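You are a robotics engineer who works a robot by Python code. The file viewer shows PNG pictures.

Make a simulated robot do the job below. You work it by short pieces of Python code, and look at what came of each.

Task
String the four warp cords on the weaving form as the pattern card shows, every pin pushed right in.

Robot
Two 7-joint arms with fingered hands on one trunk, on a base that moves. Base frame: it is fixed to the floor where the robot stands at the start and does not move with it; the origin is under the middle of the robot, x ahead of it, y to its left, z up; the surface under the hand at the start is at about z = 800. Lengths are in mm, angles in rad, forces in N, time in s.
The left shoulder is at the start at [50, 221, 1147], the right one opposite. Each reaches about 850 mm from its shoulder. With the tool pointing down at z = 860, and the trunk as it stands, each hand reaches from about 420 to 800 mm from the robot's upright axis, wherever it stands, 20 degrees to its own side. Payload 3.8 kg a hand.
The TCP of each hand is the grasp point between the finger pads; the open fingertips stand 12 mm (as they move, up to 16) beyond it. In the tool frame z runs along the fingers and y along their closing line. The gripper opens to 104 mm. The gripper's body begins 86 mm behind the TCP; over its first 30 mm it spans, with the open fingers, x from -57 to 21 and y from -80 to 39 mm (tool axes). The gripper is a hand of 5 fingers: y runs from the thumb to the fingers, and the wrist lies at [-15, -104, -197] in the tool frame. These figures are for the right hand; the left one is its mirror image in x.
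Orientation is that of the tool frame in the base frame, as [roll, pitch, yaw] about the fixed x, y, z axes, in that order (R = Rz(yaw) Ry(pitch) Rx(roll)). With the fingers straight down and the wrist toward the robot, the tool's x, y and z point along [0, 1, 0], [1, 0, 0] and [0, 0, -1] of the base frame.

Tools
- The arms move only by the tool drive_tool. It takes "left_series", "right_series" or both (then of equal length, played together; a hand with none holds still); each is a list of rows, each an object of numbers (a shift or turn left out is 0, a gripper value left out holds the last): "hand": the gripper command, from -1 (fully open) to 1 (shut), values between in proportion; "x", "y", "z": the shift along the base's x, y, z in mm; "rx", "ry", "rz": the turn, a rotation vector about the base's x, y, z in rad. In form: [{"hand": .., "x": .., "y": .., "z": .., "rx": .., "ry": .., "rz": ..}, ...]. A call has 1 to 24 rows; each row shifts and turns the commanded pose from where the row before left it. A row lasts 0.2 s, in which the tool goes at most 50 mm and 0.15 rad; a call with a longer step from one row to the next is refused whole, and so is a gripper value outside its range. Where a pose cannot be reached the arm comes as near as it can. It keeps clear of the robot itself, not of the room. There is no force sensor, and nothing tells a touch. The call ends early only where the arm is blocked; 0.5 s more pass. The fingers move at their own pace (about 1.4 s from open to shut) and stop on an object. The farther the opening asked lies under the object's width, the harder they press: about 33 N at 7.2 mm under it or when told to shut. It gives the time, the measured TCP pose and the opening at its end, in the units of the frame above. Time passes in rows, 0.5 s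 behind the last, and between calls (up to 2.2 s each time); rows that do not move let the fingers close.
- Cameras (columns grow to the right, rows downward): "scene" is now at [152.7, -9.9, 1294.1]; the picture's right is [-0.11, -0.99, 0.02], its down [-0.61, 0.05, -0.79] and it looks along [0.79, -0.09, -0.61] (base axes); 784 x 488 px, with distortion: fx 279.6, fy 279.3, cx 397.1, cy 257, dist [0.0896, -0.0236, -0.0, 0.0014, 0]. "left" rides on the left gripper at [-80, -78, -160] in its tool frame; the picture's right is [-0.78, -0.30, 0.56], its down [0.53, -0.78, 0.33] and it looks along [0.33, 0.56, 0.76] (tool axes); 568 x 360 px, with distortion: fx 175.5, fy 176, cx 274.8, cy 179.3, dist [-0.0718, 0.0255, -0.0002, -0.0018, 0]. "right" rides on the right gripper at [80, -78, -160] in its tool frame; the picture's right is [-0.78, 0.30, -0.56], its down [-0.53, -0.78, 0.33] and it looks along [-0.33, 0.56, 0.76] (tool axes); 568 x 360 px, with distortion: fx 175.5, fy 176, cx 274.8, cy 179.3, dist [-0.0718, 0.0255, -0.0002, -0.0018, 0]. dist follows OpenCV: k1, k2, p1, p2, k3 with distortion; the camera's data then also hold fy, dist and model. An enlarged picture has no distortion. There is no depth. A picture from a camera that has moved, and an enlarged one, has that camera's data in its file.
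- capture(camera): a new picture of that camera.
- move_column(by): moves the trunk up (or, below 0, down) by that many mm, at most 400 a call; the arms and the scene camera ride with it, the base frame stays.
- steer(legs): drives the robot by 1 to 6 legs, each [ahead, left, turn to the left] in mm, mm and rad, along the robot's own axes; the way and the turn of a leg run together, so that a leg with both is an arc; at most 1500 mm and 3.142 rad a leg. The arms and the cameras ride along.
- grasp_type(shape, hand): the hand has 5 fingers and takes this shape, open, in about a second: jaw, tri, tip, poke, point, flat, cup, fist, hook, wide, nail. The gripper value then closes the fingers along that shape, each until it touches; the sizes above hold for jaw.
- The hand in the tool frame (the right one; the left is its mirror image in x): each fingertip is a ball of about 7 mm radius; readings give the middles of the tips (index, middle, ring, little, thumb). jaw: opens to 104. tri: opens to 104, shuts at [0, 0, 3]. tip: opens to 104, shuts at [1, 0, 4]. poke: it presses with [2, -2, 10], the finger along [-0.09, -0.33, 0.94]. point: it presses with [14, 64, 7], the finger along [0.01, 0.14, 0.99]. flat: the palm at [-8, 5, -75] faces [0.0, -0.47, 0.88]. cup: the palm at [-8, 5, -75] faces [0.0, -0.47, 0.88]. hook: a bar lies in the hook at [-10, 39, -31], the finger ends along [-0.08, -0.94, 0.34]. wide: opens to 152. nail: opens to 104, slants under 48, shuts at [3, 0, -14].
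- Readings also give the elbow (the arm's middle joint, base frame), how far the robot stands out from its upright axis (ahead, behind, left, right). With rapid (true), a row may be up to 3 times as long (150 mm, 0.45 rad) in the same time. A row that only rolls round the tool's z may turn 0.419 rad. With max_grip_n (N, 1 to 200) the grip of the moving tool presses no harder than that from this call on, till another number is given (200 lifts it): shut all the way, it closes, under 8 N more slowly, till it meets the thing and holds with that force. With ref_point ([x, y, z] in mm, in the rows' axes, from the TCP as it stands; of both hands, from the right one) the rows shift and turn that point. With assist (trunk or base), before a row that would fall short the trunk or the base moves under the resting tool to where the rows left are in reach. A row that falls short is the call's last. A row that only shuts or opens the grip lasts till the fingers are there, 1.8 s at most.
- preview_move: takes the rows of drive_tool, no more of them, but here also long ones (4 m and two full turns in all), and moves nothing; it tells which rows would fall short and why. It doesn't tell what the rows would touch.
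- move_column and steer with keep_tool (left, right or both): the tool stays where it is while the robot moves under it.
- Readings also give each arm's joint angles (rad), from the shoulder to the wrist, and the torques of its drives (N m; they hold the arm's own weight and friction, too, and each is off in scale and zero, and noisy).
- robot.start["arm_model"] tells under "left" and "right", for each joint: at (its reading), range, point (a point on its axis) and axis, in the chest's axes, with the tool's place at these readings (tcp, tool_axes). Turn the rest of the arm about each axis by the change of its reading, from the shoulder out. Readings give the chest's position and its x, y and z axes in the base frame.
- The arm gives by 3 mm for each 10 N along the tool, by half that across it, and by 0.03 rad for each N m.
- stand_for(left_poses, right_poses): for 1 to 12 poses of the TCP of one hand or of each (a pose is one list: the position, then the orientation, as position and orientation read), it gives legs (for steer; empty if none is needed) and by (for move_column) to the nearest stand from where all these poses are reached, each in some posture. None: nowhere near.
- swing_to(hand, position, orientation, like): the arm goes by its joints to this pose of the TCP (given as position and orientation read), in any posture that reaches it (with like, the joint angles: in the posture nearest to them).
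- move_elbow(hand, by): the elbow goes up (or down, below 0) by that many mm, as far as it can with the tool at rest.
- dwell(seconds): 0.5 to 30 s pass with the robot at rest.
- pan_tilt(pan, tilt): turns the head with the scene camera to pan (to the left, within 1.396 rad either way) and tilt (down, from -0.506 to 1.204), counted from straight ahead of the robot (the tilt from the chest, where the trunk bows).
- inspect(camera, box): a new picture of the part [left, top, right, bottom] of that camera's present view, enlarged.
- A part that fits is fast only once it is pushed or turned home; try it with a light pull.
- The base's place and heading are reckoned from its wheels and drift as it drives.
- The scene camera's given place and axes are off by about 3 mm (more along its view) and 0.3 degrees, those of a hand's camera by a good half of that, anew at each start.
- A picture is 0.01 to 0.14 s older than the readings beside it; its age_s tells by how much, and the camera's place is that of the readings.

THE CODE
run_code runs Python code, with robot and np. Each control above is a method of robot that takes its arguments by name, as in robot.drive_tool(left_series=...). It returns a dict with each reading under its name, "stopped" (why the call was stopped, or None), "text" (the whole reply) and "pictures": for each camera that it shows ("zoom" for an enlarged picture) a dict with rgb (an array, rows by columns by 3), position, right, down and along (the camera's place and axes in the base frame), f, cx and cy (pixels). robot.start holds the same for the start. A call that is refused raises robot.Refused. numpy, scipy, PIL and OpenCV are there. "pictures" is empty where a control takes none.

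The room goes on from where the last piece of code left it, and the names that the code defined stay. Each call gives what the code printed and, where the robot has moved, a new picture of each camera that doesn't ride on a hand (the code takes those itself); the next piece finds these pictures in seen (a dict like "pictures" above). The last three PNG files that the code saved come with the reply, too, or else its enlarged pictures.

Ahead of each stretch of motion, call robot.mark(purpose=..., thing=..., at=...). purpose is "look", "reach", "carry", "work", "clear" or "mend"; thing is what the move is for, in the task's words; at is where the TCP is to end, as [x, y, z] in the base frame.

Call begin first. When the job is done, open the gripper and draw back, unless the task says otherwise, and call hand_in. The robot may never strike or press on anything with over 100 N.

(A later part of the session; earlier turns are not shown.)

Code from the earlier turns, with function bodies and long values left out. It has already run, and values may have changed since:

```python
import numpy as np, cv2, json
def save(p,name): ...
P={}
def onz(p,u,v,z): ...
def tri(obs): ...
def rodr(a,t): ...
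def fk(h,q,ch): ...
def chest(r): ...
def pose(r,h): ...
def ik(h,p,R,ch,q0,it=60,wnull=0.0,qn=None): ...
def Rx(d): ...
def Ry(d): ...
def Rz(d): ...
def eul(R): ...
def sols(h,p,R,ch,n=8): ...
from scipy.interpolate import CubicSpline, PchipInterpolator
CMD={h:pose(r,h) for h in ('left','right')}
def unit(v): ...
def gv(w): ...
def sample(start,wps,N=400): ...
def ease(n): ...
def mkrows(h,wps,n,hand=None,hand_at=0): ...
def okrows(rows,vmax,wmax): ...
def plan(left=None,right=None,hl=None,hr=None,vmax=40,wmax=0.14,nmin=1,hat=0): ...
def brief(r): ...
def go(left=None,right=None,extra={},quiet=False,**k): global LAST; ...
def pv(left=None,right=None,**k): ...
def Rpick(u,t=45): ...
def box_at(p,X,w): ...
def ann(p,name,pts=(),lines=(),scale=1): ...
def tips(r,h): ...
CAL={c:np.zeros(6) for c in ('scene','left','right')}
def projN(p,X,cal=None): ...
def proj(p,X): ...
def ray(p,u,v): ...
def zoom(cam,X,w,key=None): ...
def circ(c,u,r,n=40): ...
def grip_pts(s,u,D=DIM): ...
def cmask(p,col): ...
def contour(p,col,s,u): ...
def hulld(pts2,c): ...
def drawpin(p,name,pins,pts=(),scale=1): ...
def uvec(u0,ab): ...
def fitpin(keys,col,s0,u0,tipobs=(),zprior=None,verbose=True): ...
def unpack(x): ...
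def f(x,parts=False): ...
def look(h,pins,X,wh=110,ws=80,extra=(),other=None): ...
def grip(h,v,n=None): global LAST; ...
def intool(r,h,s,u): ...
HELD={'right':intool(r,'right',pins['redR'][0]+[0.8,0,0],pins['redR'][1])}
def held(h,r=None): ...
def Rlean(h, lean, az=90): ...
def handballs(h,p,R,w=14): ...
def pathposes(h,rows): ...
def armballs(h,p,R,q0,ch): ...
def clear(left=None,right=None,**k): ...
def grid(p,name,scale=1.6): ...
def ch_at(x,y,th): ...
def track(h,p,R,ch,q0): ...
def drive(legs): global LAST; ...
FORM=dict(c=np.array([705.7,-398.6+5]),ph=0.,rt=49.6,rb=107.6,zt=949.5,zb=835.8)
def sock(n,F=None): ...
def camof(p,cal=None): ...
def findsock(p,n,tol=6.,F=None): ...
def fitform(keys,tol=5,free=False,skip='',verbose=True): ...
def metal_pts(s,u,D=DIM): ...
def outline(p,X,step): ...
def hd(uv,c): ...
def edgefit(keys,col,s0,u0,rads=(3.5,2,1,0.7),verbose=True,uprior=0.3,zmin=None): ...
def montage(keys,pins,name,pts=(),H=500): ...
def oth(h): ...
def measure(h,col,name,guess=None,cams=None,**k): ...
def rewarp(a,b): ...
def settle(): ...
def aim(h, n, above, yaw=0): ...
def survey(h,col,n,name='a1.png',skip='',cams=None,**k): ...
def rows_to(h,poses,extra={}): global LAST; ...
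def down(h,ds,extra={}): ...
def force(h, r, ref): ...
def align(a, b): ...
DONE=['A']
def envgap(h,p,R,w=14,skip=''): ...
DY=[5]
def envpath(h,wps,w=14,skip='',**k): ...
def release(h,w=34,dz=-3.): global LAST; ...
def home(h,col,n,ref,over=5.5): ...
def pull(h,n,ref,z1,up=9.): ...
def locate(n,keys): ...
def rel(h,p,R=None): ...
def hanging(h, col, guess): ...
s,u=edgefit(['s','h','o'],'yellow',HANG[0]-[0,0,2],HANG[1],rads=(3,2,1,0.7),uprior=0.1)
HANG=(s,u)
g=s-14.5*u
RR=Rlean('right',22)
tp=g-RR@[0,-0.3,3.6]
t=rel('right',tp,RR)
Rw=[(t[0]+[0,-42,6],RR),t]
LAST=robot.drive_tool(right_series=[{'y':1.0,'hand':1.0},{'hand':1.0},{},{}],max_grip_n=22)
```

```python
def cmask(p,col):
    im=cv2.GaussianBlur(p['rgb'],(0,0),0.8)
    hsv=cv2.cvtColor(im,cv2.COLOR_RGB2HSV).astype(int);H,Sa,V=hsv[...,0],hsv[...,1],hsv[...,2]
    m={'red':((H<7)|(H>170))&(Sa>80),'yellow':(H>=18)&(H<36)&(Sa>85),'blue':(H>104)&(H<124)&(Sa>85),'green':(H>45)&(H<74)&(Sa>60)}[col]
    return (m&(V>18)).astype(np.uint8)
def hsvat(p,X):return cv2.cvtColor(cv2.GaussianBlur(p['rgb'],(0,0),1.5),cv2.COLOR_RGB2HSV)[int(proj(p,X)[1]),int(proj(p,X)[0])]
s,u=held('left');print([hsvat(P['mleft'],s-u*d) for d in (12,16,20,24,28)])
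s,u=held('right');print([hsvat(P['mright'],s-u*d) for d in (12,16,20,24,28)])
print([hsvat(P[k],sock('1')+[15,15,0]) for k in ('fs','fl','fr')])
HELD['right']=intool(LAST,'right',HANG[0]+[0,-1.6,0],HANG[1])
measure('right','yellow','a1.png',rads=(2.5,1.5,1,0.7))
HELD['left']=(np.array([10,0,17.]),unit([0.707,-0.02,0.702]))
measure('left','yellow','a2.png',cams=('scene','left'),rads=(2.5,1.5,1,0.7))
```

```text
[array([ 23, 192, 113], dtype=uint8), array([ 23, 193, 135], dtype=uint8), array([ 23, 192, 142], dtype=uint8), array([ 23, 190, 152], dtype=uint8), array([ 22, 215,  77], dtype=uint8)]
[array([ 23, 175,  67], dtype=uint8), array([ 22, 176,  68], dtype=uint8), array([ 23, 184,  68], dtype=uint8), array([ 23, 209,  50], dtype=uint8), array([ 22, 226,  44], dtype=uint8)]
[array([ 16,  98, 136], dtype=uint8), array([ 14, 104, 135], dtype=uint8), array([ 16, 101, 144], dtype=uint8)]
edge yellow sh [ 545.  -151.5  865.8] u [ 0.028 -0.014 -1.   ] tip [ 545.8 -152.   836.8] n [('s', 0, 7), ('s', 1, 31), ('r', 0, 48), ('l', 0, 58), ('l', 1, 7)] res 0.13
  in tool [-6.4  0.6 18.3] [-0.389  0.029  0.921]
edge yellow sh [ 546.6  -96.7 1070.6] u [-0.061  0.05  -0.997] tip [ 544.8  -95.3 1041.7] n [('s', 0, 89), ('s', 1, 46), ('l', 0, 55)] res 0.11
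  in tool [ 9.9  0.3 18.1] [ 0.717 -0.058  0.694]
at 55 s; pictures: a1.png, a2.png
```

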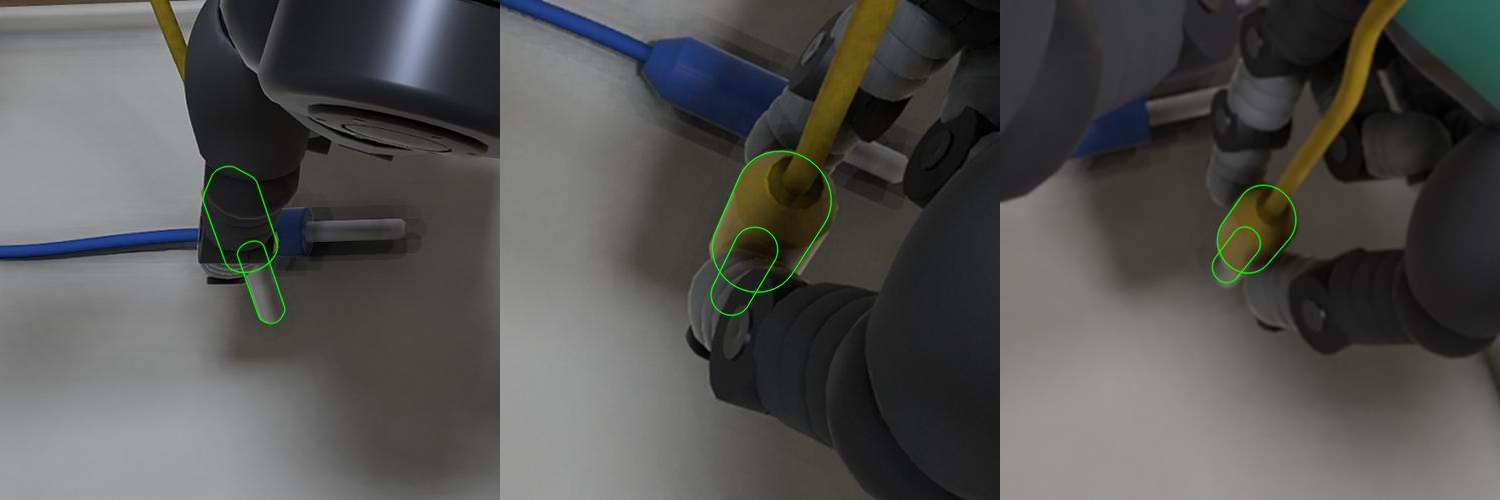

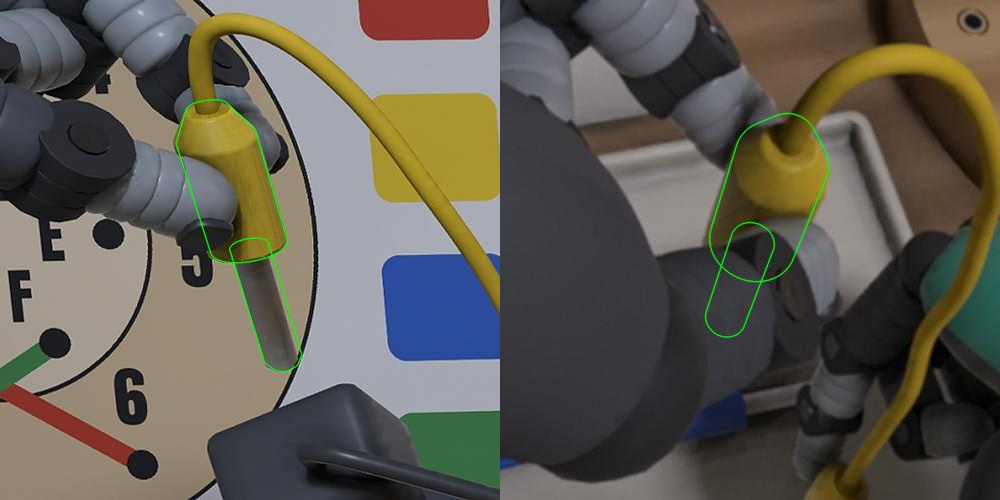

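```python
def envgap(h,p,R,w=14,skip=''):
    c,rr=handballs(h,p,R,w);out={}
    if HOLD.get(h):
        s,u=p+R@HELD[h][0],R@HELD[h][1];c=np.vstack([c,s+u*26,s+u*12]);rr=np.r_[rr,3.5,3.5]
    def cyl(cx,r,z0,z1):
        dr=np.linalg.norm(c[:,:2]-cx,axis=1)-r;dz=np.maximum(c[:,2]-z1,z0-c[:,2])
        d=np.where((dr>0)&(dz>0),np.hypot(dr,dz),np.maximum(dr,dz))-rr;return round(float(d.min())),int(d.argmin())
    out['top']=cyl(FORM['c'],69,FORM['zt']-33,FORM['zt']);out['base']=cyl(FORM['c'],126,800,FORM['zb'])
    for n in DONE:
        if n not in skip:X=sock(n);out[n]=cyl(X[:2],7,X[2],X[2]+31)
    for n,L in CORDS.items():
        d=np.linalg.norm(c[:,None]-(L+np.r_[FORM['c'],0])[None],axis=2).min(1)-rr-2;out[n]=(round(float(d.min())),int(d.argmin()))
    m=(c[:,1]+rr>-178+DY[0])&(c[:,1]-rr<240+DY[0])&(c[:,2]-rr<1068)
    if m.any():
        d=((715+(c[:,2]-810)*0.58)-c[:,0])*0.865-rr;out['card']=(round(float(d[m].min())),int(np.where(m)[0][d[m].argmin()]))
    return out
HOLD={'left':True,'right':True}
def dense(L):
    L=np.array(L,float);t=np.r_[0,np.cumsum(np.linalg.norm(np.diff(L,axis=0),axis=1))];return CubicSpline(t,L)(np.arange(0,t[-1],4))
CORDS={'red':dense([sock('A')+[0,0,30],sock('A')+[-4,-6,55],sock('A')+[-18,-32,68],sock('A')+[-32,-58,45],sock('6')+[12,12,100],sock('6')+[2,4,55],sock('6')+[0,0,30]])-np.r_[FORM['c'],0]}
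z=zoom('scene',[680,-400,930],170,'s');ann(z,'a1.png',lines=[CORDS['red']+np.r_[FORM['c'],0]])
pr=aim('right','C',7,yaw=-5)
RL2=Rlean('left',44,68)
Lw=[([595,-125,1055],Rlean('left',43,85)),([650,-200,990],Rlean('left',44,75)),([680,-250,935],RL2)]
Rw=[([585,-205,960],RR),([690,-295,1040],RR),(pr[0]+[-3,6,28],pr[1]),pr]
envpath('right',Rw,vmax=30);envpath('left',Lw,vmax=30);clear(left=Lw,right=Rw,vmax=30);pv(left=Lw,right=Rw,vmax=30)
def span(Lw,Rw,**k):
    a=plan(Lw,Rw,**k);print('span',[int(np.linalg.norm(x[0]-y[0])) for x,y in zip(pathposes('left',a['left_series']),pathposes('right',a['right_series']))])
span(Lw,Rw,vmax=30)
print(envgap('left',sock('2')+[0,3,17],RL2));HOLD['right']=False;print(envgap('right',aim('right','C',-29,yaw=-5)[0],pr[1]));HOLD['right']=True
```

```text
right room gaps {'top': (6, 28), 'base': (120, 28), 'A': (55, 6), '6': (173, 28), 'red': (44, 8), 'card': (159, 2)}
left room gaps {'top': (66, 5), 'base': (52, 28), 'A': (97, 5), '6': (191, 5), 'red': (108, 6), 'card': (90, 15)}
arm gap [43, 48, 53, 61, 73, 71, 62, 57, 58, 64, 73, 83, 98, 115, 128, 131, 122, 117]
18 rows: every row is in reach
left fingertips at the last pose, as now bent (base frame): [[692.0, -247.0, 932.0], [661.0, -205.0, 971.0], [652.0, -191.0, 963.0], [647.0, -180.0, 959.0], [670.0, -255.0, 933.0]]
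right fingertips at the last pose, as now bent (base frame): [[763.0, -369.0, 1001.0], [748.0, -396.0, 1046.0], [744.0, -415.0, 1047.0], [742.0, -427.0, 1048.0], [738.0, -368.0, 1002.0]]
span [204, 185, 162, 142, 125, 110, 98, 91, 91, 97, 107, 119, 135, 153, 167, 171, 163, 159]
{'top': (55, 8), 'base': (-18, 29), 'A': (92, 8), '6': (157, 6), 'red': (94, 26), 'card': (90, 23)}
{'top': (9, 0), 'base': (122, 0), 'A': (36, 8), '6': (159, 6), 'red': (27, 8)}
at 55 s; pictures: scene, a1.png
```

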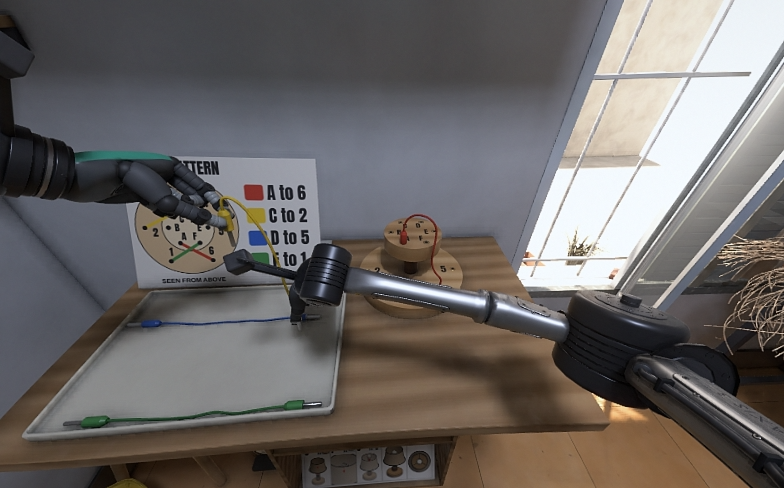

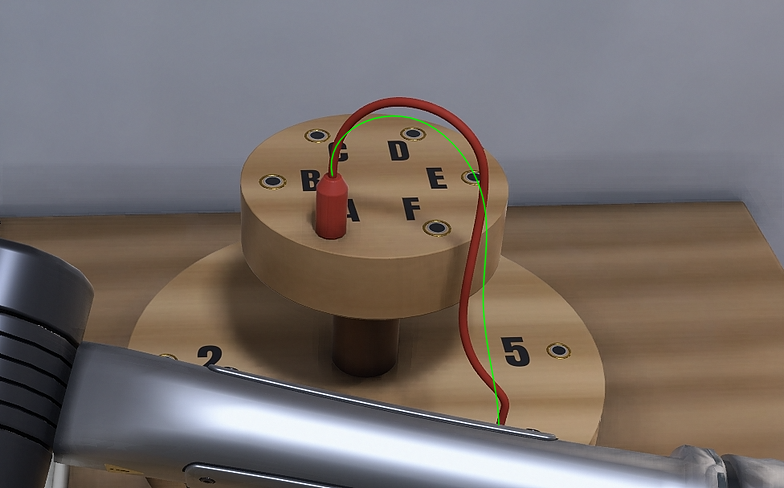

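```python
robot.mark(purpose='carry',thing='yellow cord pin to socket C',at=pr[0].round().tolist())
r=go(left=Lw,right=Rw,vmax=30)
s,u=survey('right','yellow','C',skip='A6')
```

```text
t 59.6 stopped None base [23.2, -290.1, 0.007] chest [31.9, -290.4, 1151.9]
left [ 680.9 -245.9  933.6] err [ 0.9  4.1 -1.4] [-0.16  0.09 -0.19] w 10.4 idx [-0.2, 11.0, 3.8] th [-0.6, -12.7, 3.4] 
   q [1.031, 0.536, -0.892, 1.611, 0.569, -0.962, 1.52] el [285.1, 62.5, 996.0] tq [16.97, 2.35, 7.75, 3.21, -0.38, 0.93, 0.1]
right [ 751.4 -369.3 1004.4] err [-1.9  3.5 -0. ] [-0.06 -0.04  0.04] w 10.7 idx [1.2, 10.0, 3.9] th [0.7, -14.0, 1.9] 
   q [1.55, 0.367, -1.094, 0.97, -2.033, 1.105, -2.377] el [354.0, -586.2, 1113.3] tq [15.97, 0.03, 6.67, 2.74, -0.08, -0.86, -0.04]
left now [ 680.7 -247.4  933.5] err [ 0.7  2.6 -1.5] [-0.19 -0.   -0.22]
right now [ 752.5 -369.9 1005.2] err [-0.9  2.9  0.7] [ 0.   -0.14 -0.08]
{'c': array([ 708.194, -393.805]), 'ph': np.float64(2.574), 'rt': np.float64(49.912), 'rb': np.float64(107.687), 'zt': np.float64(949.14), 'zb': np.float64(835.867)}
  fs [-0.   0.3  0.2  0.2 -0.  -0.4] [('B', 0.13), ('D', 0.05), ('F', 0.23), ('2', 0.08), ('5', 0.22)]
  fl [-0.  -0.2  0.2 -0.5 -0.1 -0.5] [('B', 0.03), ('D', 0.06), ('3', 0.1)]
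  fr [ 0.1 -0.  -0.5 -2.2  0.9 -0.6] [('B', 0.24), ('E', 0.16), ('F', 0.09), ('1', 0.34), ('2', 0.18), ('3', 0.23)]
edge yellow sh [ 750.4 -369.   987.7] u [-0.111  0.029 -0.993] tip [ 747.2 -368.1  958.9] n [('s', 0, 51), ('s', 1, 63), ('r', 0, 55), ('r', 1, 9), ('l', 0, 95), ('l', 1, 61)] res 0.13
  in tool [-6.1 -1.7 16.4] [-0.368 -0.087  0.926]
TIP - socket [-5.23  2.65  9.8 ] tilt deg [-6.3  1.7]
at 60 s; pictures: scene, a1.png
```

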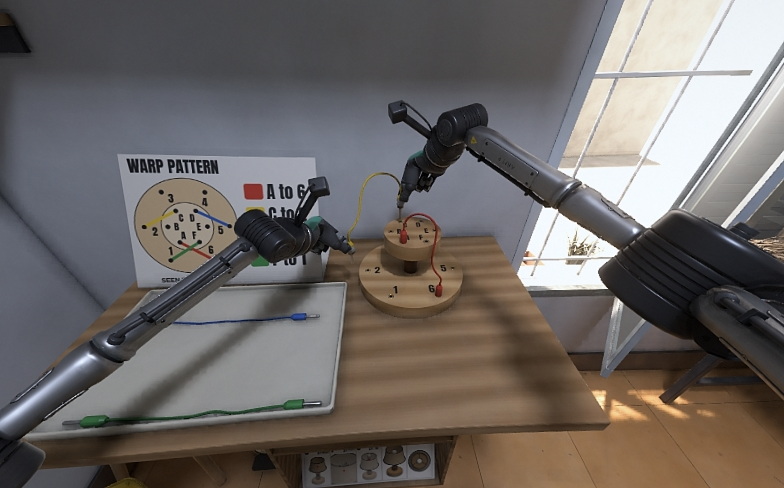

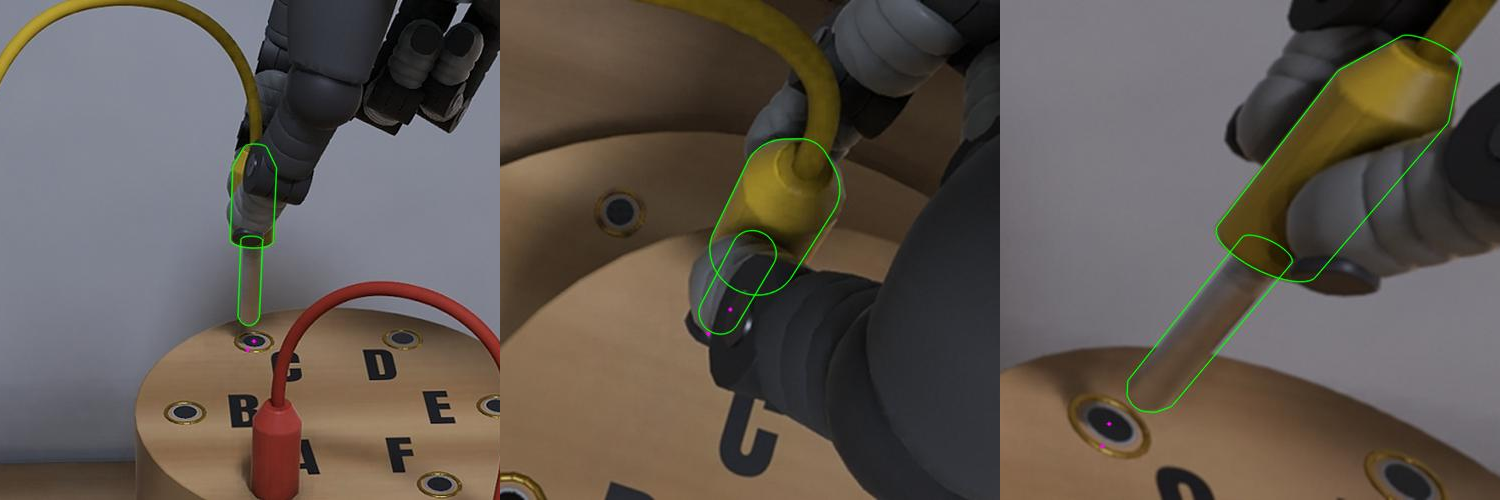

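```python
pr=aim('right','C',3)
r=go(right=[pr],vmax=6,wmax=0.05)
s,u=survey('right','yellow','C',skip='A6',rads=(2.5,1.5,1,0.7))
```

```text
t 60.8 stopped None base [23.2, -290.1, 0.007] chest [31.8, -290.4, 1152.2]
left [ 680.9 -245.8  933.7] err [ 0.9  4.2 -1.3] [-0.23  0.11 -0.23] w 10.4 idx [-0.2, 11.0, 3.8] th [-0.6, -12.7, 3.4] 
   q [1.031, 0.536, -0.892, 1.611, 0.569, -0.962, 1.52] el [284.4, 61.5, 996.5] tq [17.19, 1.88, 7.13, 2.99, -0.38, 0.95, 0.05]
right [ 753.  -371.1  997.9] err [-0.4  3.  -0.1] [ 0.31  0.33 -0.09] w 10.7 idx [1.2, 10.0, 3.9] th [0.7, -14.0, 1.9] 
   q [1.487, 0.424, -1.087, 1.103, -2.15, 1.031, -2.314] el [347.5, -603.4, 1098.6] tq [15.52, 0.34, 7.31, 2.47, -0.13, -0.97, -0.08]
left now [ 680.7 -247.3  933.6] err [ 0.7  2.7 -1.4] [-0.19 -0.01 -0.22]
right now [ 753.5 -373.2  998.3] err [0.1 0.9 0.3] [ 0.31  0.33 -0.08]
{'c': array([ 708.273, -394.374]), 'ph': np.float64(2.574), 'rt': np.float64(49.91), 'rb': np.float64(107.688), 'zt': np.float64(949.166), 'zb': np.float64(835.893)}
  fs [ 0.3  0.3 -0.   0.2  0.5 -0.3] [('B', 0.13), ('F', 0.25), ('2', 0.11), ('5', 0.18)]
  fl [ 0.3 -0.1  0.1 -0.3  0.3 -0.5] [('B', 0.04), ('D', 0.08), ('3', 0.07)]
  fr [-0.5 -0.2 -0.1 -0.2  0.8  0. ] [('B', 0.25), ('E', 0.06), ('F', 0.14), ('2', 0.16)]
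edge yellow sh [ 754.3 -371.9  980.4] u [ 0.002  0.008 -1.   ] tip [ 754.3 -371.7  951.4] n [('s', 0, 38), ('s', 1, 63), ('r', 0, 52), ('r', 1, 7), ('l', 0, 94), ('l', 1, 60)] res 0.12
  in tool [-5.4 -0.8 17.1] [-0.366 -0.077  0.928]
TIP - socket [ 1.75 -0.34  2.24] tilt deg [0.1 0.4]
at 61 s; pictures: scene, a1.png
```

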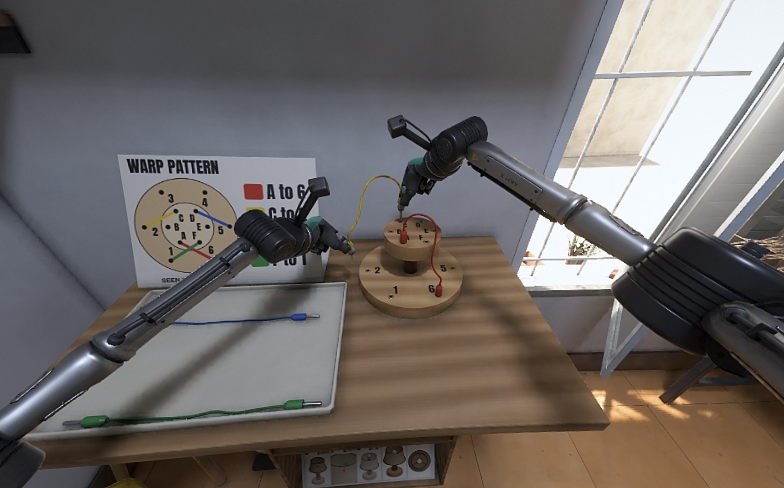

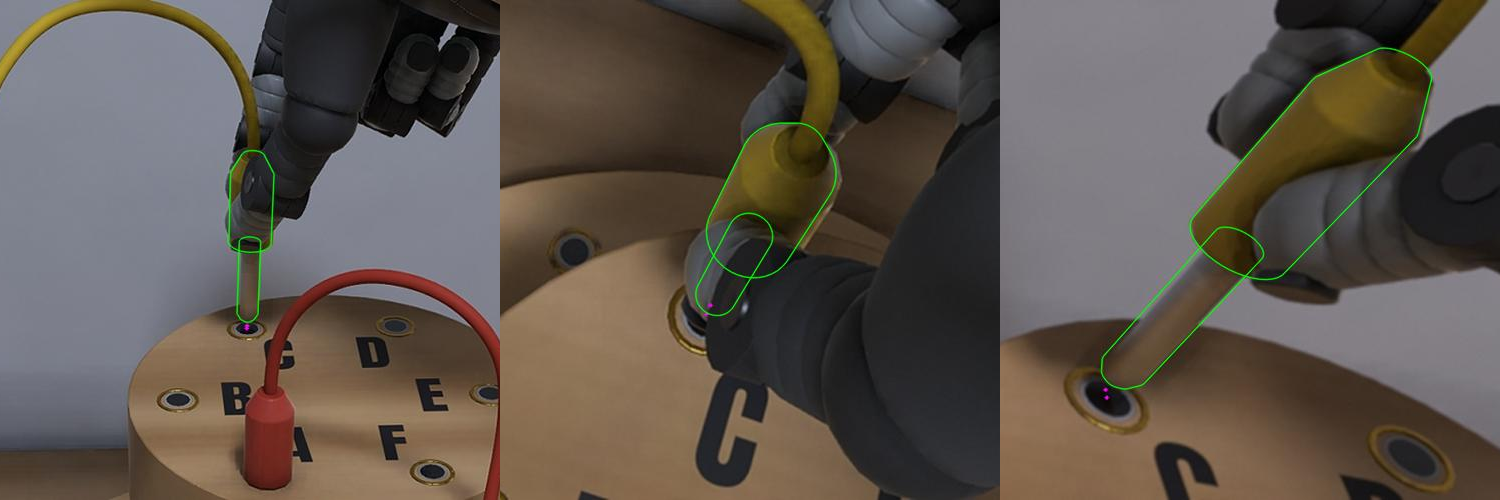

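```python
HELD['right']=intool(LAST,'right',s+[-0.4,0,0.3],u)
refR=LAST['right_joint torques']
robot.mark(purpose='work',thing='yellow cord pin into socket C',at=aim('right','C',-29)[0].round().tolist())
r=rows_to('right',[aim('right','C',a) for a in (1.5,-1.5,-6,-12)]);print('F',force('right',r,refR))
s,u=survey('right','yellow','C',skip='A6',zmin=FORM['zt'],rads=(2.5,1.5,1,0.7))
```

```text
t 62.1 stopped None base [23.2, -290.1, 0.007] chest [31.1, -288.9, 1152.5]
left [ 680.5 -245.8  934.1] err [ 0.5  4.2 -0.9] [-0.19 -0.   -0.16] w 10.4 idx [-0.2, 11.0, 3.8] th [-0.6, -12.7, 3.4] 
   q [1.031, 0.536, -0.892, 1.611, 0.569, -0.962, 1.52] el [284.0, 62.1, 995.8] tq [17.05, 2.05, 7.47, 2.75, -0.36, 0.95, 0.04]
right [ 750.6 -369.9  983.9] err [-1.6  3.5  0.5] [-0.12  0.02  0.04] w 10.7 idx [0.7, 11.2, 4.1] th [-0.6, -13.0, 2.1] 
   q [1.468, 0.428, -1.103, 1.117, -2.171, 1.016, -2.3] el [342.8, -606.6, 1092.3] tq [14.12, 1.76, 6.48, 2.26, -0.25, -0.76, -0.09]
F [-0.5  0.6  1.8]
left now [ 680.3 -247.3  934.1] err [ 0.3  2.7 -0.9] [-0.2  -0.04 -0.23]
right now [ 752.5 -371.3  985.4] err [0.3 2.1 1.9] [ 0.02 -0.1  -0.14]
{'c': array([ 708.653, -394.106]), 'ph': np.float64(2.573), 'rt': np.float64(49.909), 'rb': np.float64(107.688), 'zt': np.float64(949.224), 'zb': np.float64(835.95)}
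  fs [-0.   0.2  0.   0.6  0.4 -0.1] [('B', 0.19), ('F', 0.22), ('2', 0.23), ('5', 0.17)]
  fl [ 0.2 -0.4  0.3 -0.1  0.4 -0.4] [('B', 0.05), ('D', 0.05), ('3', 0.1)]
  fr [-0.2  0.3 -0.1 -1.3  0.3 -1.1] [('B', 0.21), ('E', 0.09), ('F', 0.09), ('2', 0.27)]
edge yellow sh [ 752.6 -370.9  967.7] u [ 0.008  0.002 -1.   ] tip [ 752.8 -370.9  938.7] n [('s', 0, 36), ('s', 1, 29), ('r', 0, 53), ('l', 0, 93), ('l', 1, 25)] res 0.1
  in tool [-6.  -1.4 16.5] [-0.359 -0.077  0.93 ]
TIP - socket [ -0.13   0.27 -10.5 ] tilt deg [0.5 0.1]
at 62 s; pictures: scene, a1.png
```

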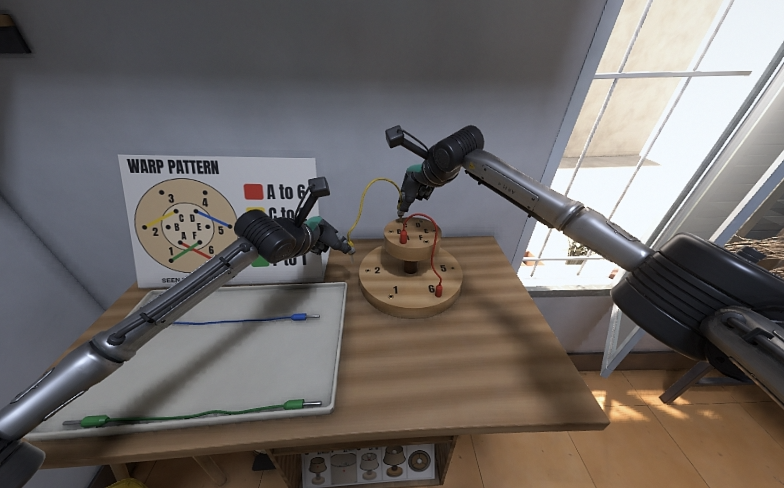

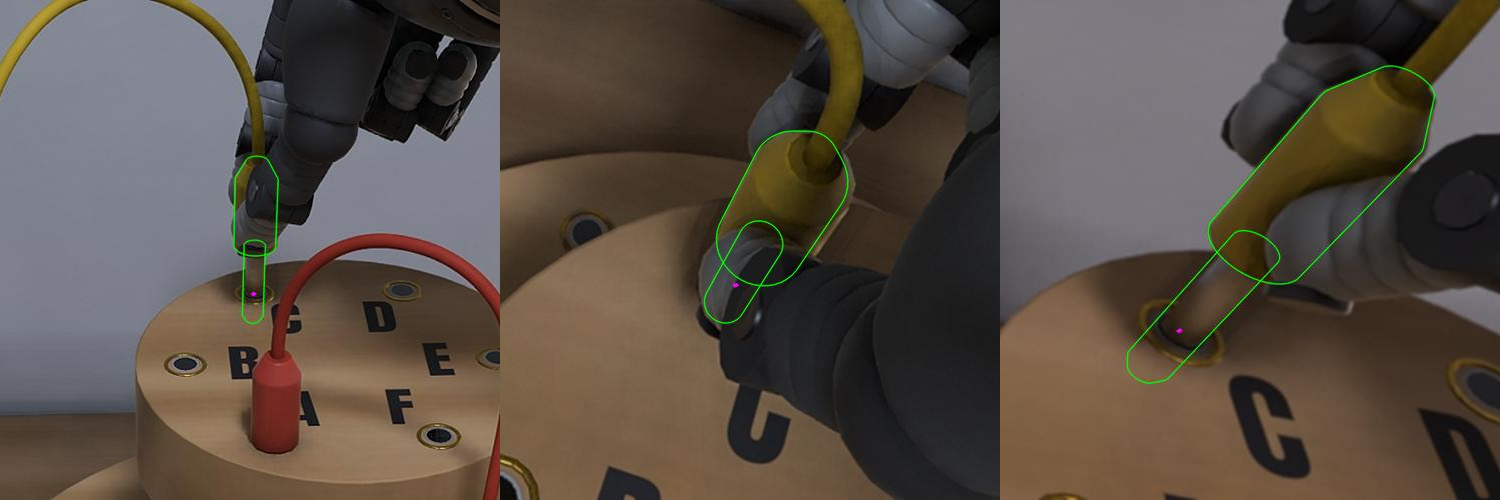

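```python
F,z1=home('right','yellow','C',refR,over=6)
if F[2]>5 and not LAST['stopped']:pull('right','C',refR,z1,up=10)
```

```text
t 63.5 stopped None base [23.3, -290.1, 0.007] chest [29.8, -289.4, 1153.2]
left [ 680.  -246.8  934. ] err [ 0.   3.2 -1. ] [-0.26  0.01 -0.2 ] w 10.2 idx [-0.8, 12.3, 4.3] th [0.8, -12.6, 2.3] 
   q [1.031, 0.536, -0.892, 1.611, 0.569, -0.962, 1.52] el [284.0, 62.1, 995.8] tq [17.33, 2.23, 7.29, 2.91, -0.35, 0.97, 0.04]
right [ 751.3 -370.5  964.6] err [-0.9  2.9  5.7] [ 0.26 -0.33  0.08] w 9.4 idx [2.1, 10.0, 4.2] th [0.4, -12.0, 2.3] 
   q [1.435, 0.435, -1.115, 1.124, -2.187, 0.972, -2.288] el [339.8, -609.0, 1085.2] tq [10.47, 1.97, 3.69, 0.64, -0.29, 0.69, -0.21]
PRESS F [2.1 2.5 7.5]
left now [ 680.  -247.   934.6] err [ 0.   3.  -0.4] [-0.18  0.03 -0.17]
right now [ 751.9 -371.5  965.6] err [-0.3  1.9  6.7] [ 0.19 -0.41  0.05]
shoulder by the hand [-0.9  0.1 -1.3]
t 64.2 stopped None base [23.2, -290.1, 0.007] chest [32.2, -289.4, 1153.0]
left [ 681.7 -246.1  933.4] err [ 1.7  3.9 -1.6] [-0.18  0.13 -0.28] w 10.2 idx [-0.8, 12.3, 4.3] th [0.8, -12.6, 2.3] 
   q [1.031, 0.536, -0.892, 1.613, 0.569, -0.962, 1.52] el [282.2, 61.7, 996.3] tq [17.34, 2.69, 7.53, 3.01, -0.36, 0.96, 0.05]
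right [ 751.  -370.8  966.6] err [-1.2  2.6 -2.3] [-0.11  0.28  0.03] w 8.8 idx [2.1, 10.0, 4.2] th [0.6, -13.2, 1.6] 
   q [1.443, 0.433, -1.117, 1.119, -2.18, 0.986, -2.293] el [341.3, -605.6, 1085.0] tq [17.1, 2.78, 8.75, 2.79, -0.53, -1.17, -0.02]
PULL F [ 0.4  2.5 -3.5]
left now [ 681.6 -246.7  933.6] err [ 1.6  3.3 -1.4] [-0.11  0.05 -0.17]
right now [ 753.4 -370.8  966.5] err [ 1.2  2.6 -2.4] [-0.13  0.03  0.01]
hand rose by 0.9
at 64 s; pictures: scene, a3.png
```

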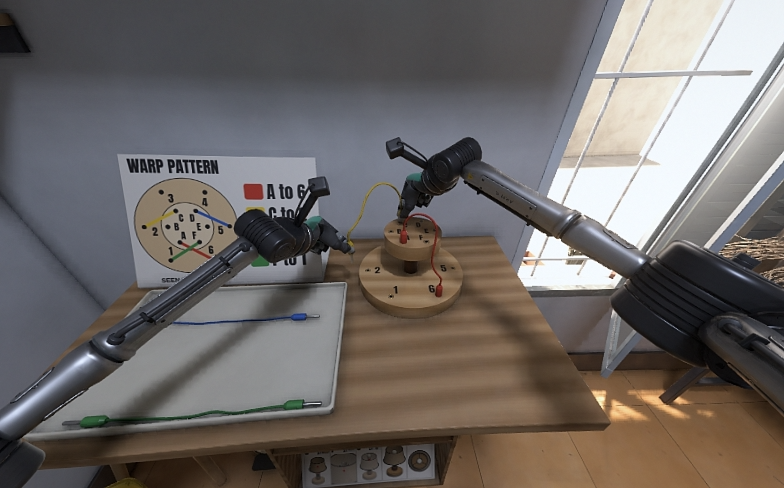

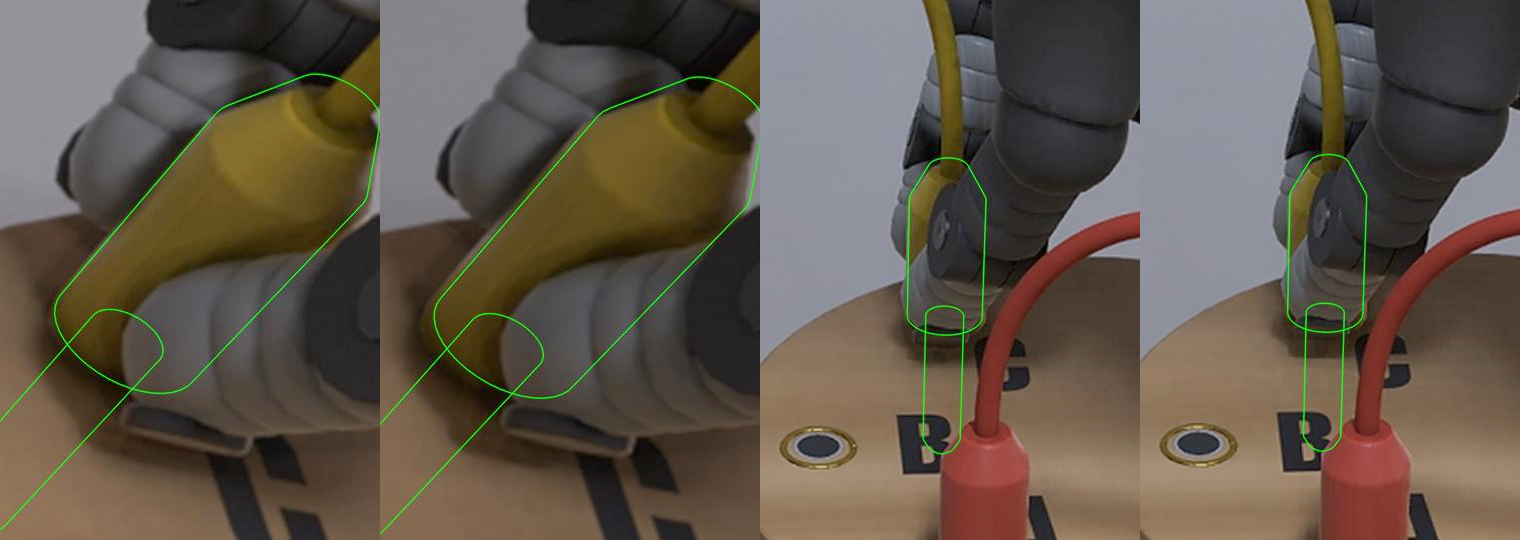

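```python
DONE.append('C');HOLD['right']=False
HELD['left']=(np.array([9.9,0.3,17.5]),unit([0.712,-0.05,0.70]))
pl=aim('left','2',8);p0,Rr0=CMD['right']
Rw=[(p0+[-1,-22,18],Rr0),([728,-410,1060],Rlean('right',22,85))]
Lw=[(pl[0]+[-6,8,22],pl[1]),pl]
envpath('right',Rw,34,vmax=20);envpath('left',Lw,vmax=20);clear(left=Lw,right=Rw,vmax=20);pv(left=Lw,right=Rw,vmax=20)
```

```text
right room gaps {'top': (11, 5), 'base': (125, 5), 'A': (34, 7), '6': (150, 6), 'C': (11, 5), 'red': (22, 8)}
left room gaps {'top': (32, 6), 'base': (9, 28), 'A': (75, 6), '6': (156, 6), 'C': (95, 0), 'red': (91, 8), 'card': (88, 18)}
arm gap [88, 94, 100, 109, 123, 139, 138, 138]
8 rows: every row is in reach
left fingertips at the last pose, as now bent (base frame): [[722.0, -282.0, 892.0], [688.0, -240.0, 929.0], [679.0, -226.0, 920.0], [674.0, -215.0, 915.0], [698.0, -290.0, 890.0]]
right fingertips at the last pose, as now bent (base frame): [[738.0, -405.0, 1057.0], [723.0, -437.0, 1112.0], [719.0, -455.0, 1112.0], [718.0, -468.0, 1111.0], [715.0, -406.0, 1058.0]]
at 64 s; pictures: scene
```

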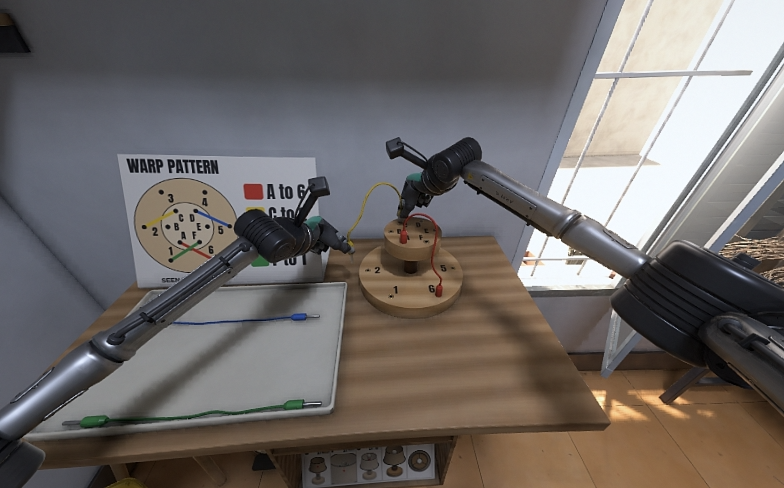

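```python
robot.mark(purpose='clear',thing='yellow cord pin in socket C',at=[728,-410,1060])
release('right',dz=-2.5)
robot.mark(purpose='carry',thing='yellow cord pin to socket 2',at=pl[0].round().tolist())
r=go(left=Lw,right=Rw,vmax=20)
s,u=survey('left','yellow','2',skip='A6C')
def big(keys,s,u,n):
    for k,nm in zip(keys,['a2.png','a3.png']):drawpin(P[k],nm,[(s,u)],[sock(n)],scale=2.2 if k!='mscene' else 1.6)
big(['mscene','mright'],s,u,'2')
```

```text
released, width 33.6 None
t 68.3 stopped None base [23.2, -290.1, 0.007] chest [32.2, -289.7, 1152.6]
left [ 711.  -283.8  892.3] err [ 2.3  1.4 -1.3] [ 0.11  0.06 -0.33] w 10.2 idx [-0.8, 12.3, 4.3] th [-0.3, -13.4, 3.1] 
   q [1.03, 0.389, -0.951, 1.4, 0.428, -0.806, 1.545] el [296.3, 21.7, 987.8] tq [18.12, 0.87, 6.87, 2.98, -0.26, 0.92, 0.01]
right [ 728.4 -407.3 1061.4] err [0.4 2.7 1.4] [-0.17 -0.02  0.13] w 35.5 idx [0.0, 25.2, 3.9] th [0.1, -24.9, 3.3] 
   q [1.588, 0.508, -1.047, 1.155, -2.014, 1.216, -2.36] el [341.3, -628.0, 1128.4] tq [15.19, 0.64, 7.33, 2.12, -0.15, -0.93, -0.07]
left now [ 710.6 -284.1  893.2] err [ 1.9  1.1 -0.4] [ 0.07  0.06 -0.3 ]
right now [ 728.5 -408.4 1060.4] err [0.5 1.6 0.4] [-0.27 -0.11  0.07]
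{'c': array([ 708.147, -394.504]), 'ph': np.float64(2.575), 'rt': np.float64(49.909), 'rb': np.float64(107.688), 'zt': np.float64(949.308), 'zb': np.float64(836.033)}
  fs [ 0.3  0.3 -0.   0.2  0.7 -1.1] [('B', 0.12), ('D', 0.05), ('F', 0.19), ('1', 0.05), ('5', 0.21)]
  fl [-0.1  0.2  0.5 -0.2 -0.5  0.1] [('B', 0.05), ('D', 0.08), ('3', 0.03)]
  fr [-0.1 -0.2 -0.3 -1.   0.7  0.3] [('B', 0.2), ('D', 0.16), ('E', 0.08), ('F', 0.02), ('5', 0.16)]
edge yellow sh [ 714.6 -289.7  872.3] u [ 0.035 -0.051 -0.998] tip [ 715.6 -291.1  843.4] n [('s', 0, 45), ('s', 1, 53), ('l', 0, 58), ('r', 0, 57), ('r', 1, 17)] res 0.15
  in tool [10.2  0.6 19.4] [ 0.667 -0.037  0.744]
TIP - socket [ 2.84 -4.22  7.37] tilt deg [ 2.  -2.9]
at 68 s; pictures: scene, a1.png, a2.png, a3.png
```

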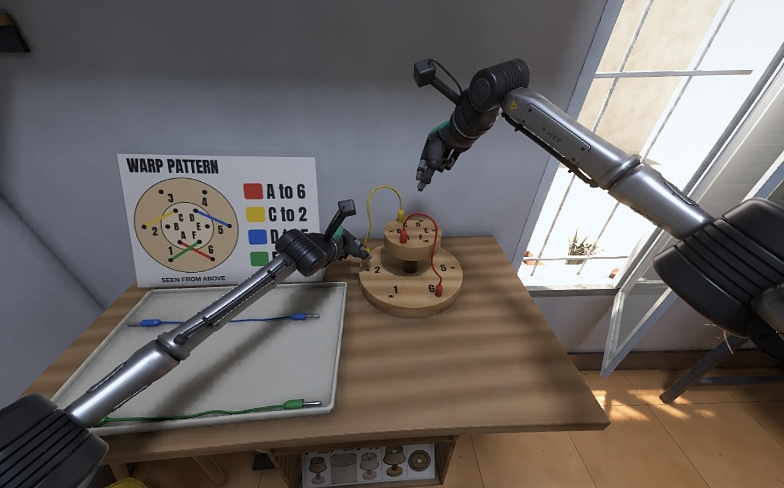

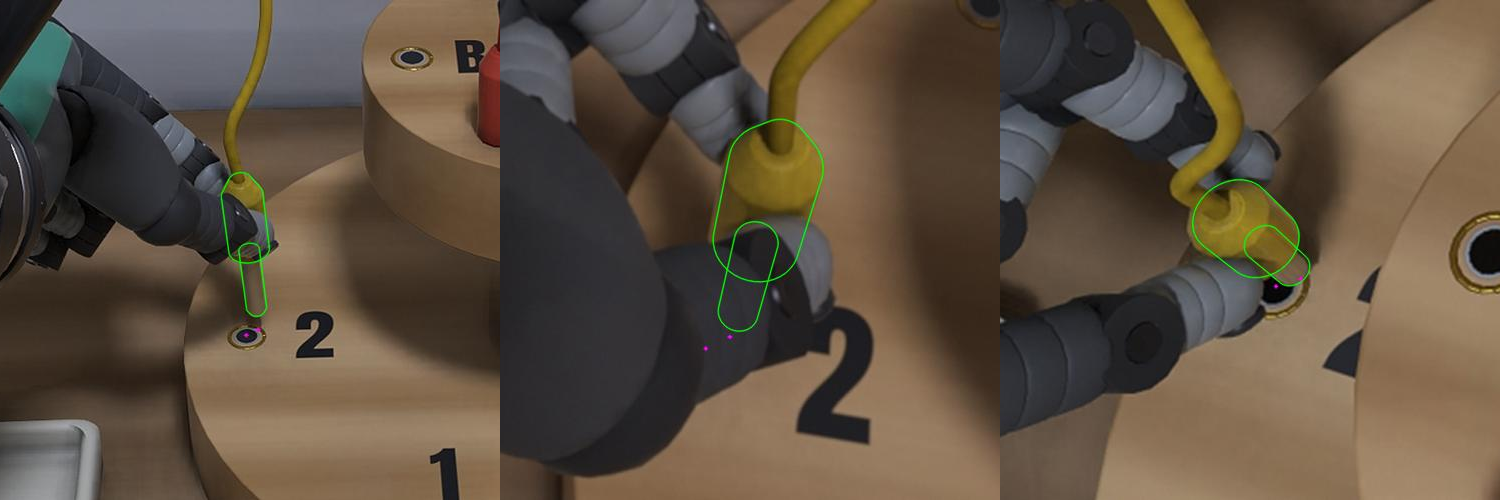

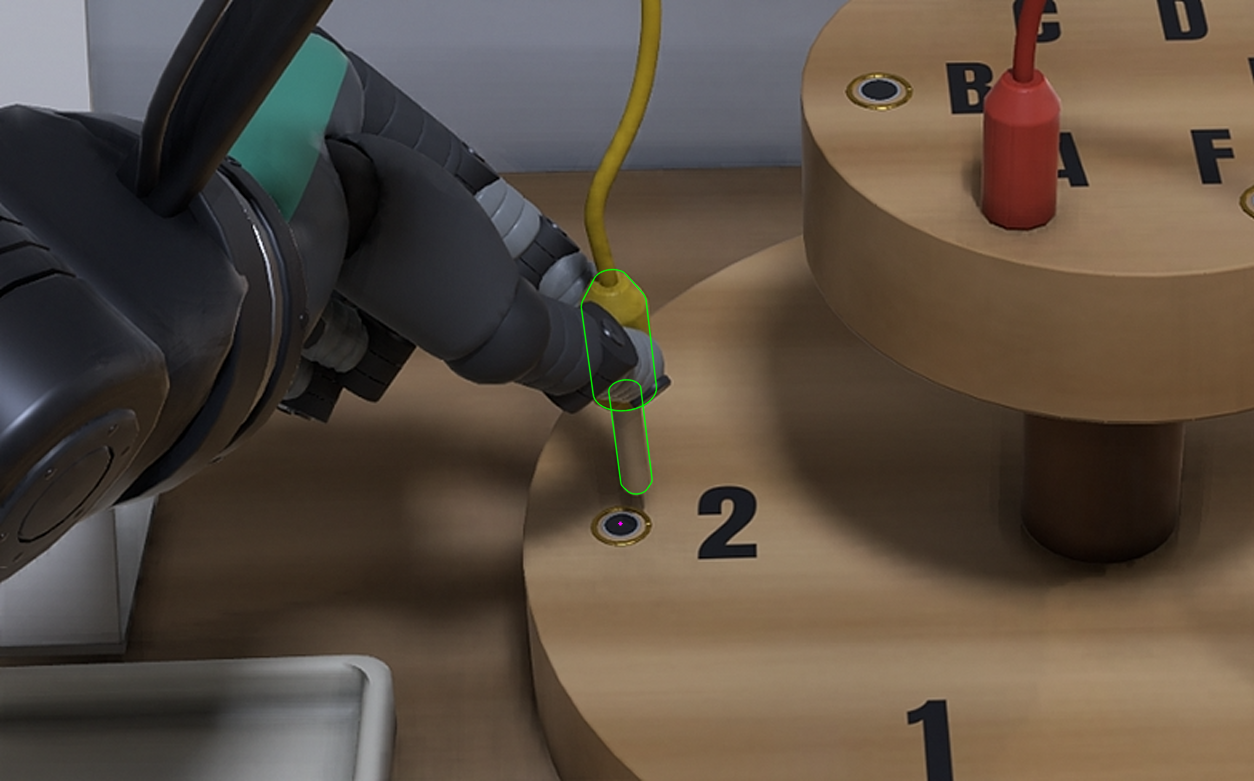

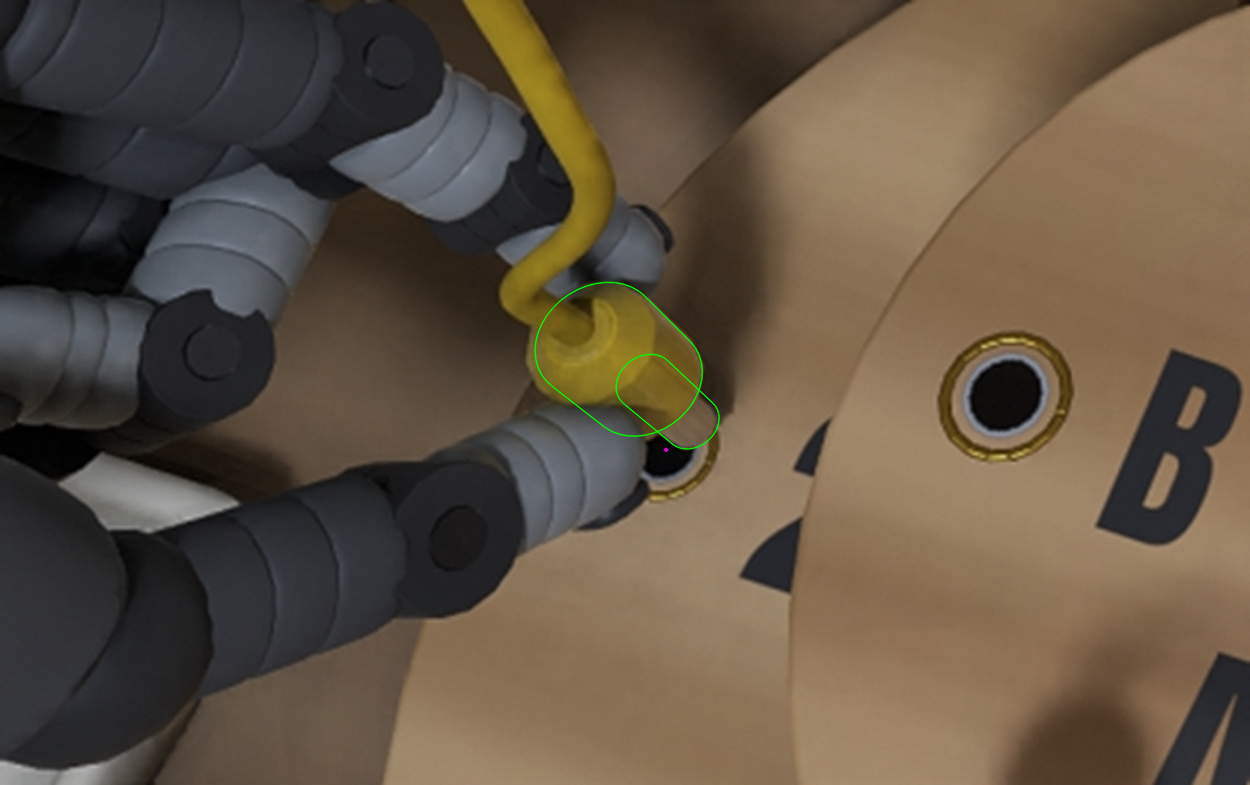

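```python
r=go(left=[aim('left','2',3)],vmax=5,wmax=0.04)
s,u=survey('left','yellow','2',skip='A6C',rads=(2.5,1.5,1,0.7));big(['mscene','mright'],s,u,'2')
```

```text
t 69.1 stopped None base [23.2, -290.1, 0.007] chest [32.3, -289.8, 1152.6]
left [ 709.1 -281.2  889.4] err [ 1.5  2.3 -0.3] [-0.4   0.14 -0.28] w 10.2 idx [-0.8, 12.3, 4.3] th [-0.3, -13.4, 3.1] 
   q [1.054, 0.38, -0.963, 1.389, 0.452, -0.864, 1.517] el [299.8, 19.4, 987.4] tq [17.75, 0.71, 6.23, 2.89, -0.31, 0.89, -0.01]
right [ 728.4 -407.3 1061.4] err [0.4 2.7 1.4] [-0.17 -0.02  0.13] w 35.5 idx [0.0, 25.2, 3.9] th [0.1, -24.9, 3.3] 
   q [1.588, 0.508, -1.047, 1.155, -2.014, 1.216, -2.36] el [341.3, -628.0, 1128.4] tq [15.56, 0.96, 7.41, 2.35, -0.13, -0.88, -0.07]
left now [ 709.9 -282.7  889.3] err [ 2.3  0.8 -0.4] [-0.19  0.09 -0.25]
right now [ 728.5 -408.3 1060.4] err [0.5 1.7 0.4] [-0.27 -0.11  0.07]
{'c': array([ 708.511, -394.599]), 'ph': np.float64(2.575), 'rt': np.float64(49.909), 'rb': np.float64(107.688), 'zt': np.float64(949.298), 'zb': np.float64(836.023)}
  fs [ 0.4  0.2  0.2  0.4  0.7 -0.5] [('B', 0.12), ('D', 0.04), ('F', 0.19), ('1', 0.03), ('5', 0.24)]
  fl [-0.2  0.2 -0.2 -0.8  0.3 -0.6] [('B', 0.08), ('D', 0.14), ('3', 0.13)]
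  fr [-0.  -0.5 -0.2 -1.   0.9  0.3] [('B', 0.22), ('D', 0.22), ('E', 0.14), ('F', 0.05), ('5', 0.23)]
edge yellow sh [ 712.4 -287.4  868.8] u [ 0.002 -0.012 -1.   ] tip [ 712.5 -287.7  839.8] n [('s', 0, 45), ('s', 1, 43), ('l', 0, 48), ('r', 0, 51), ('r', 1, 16)] res 0.11
  in tool [ 9.8 -0.1 18.7] [ 0.66  -0.038  0.75 ]
TIP - socket [-0.64 -0.72  3.82] tilt deg [ 0.1 -0.7]
at 69 s; pictures: scene, a1.png, a2.png, a3.png
```

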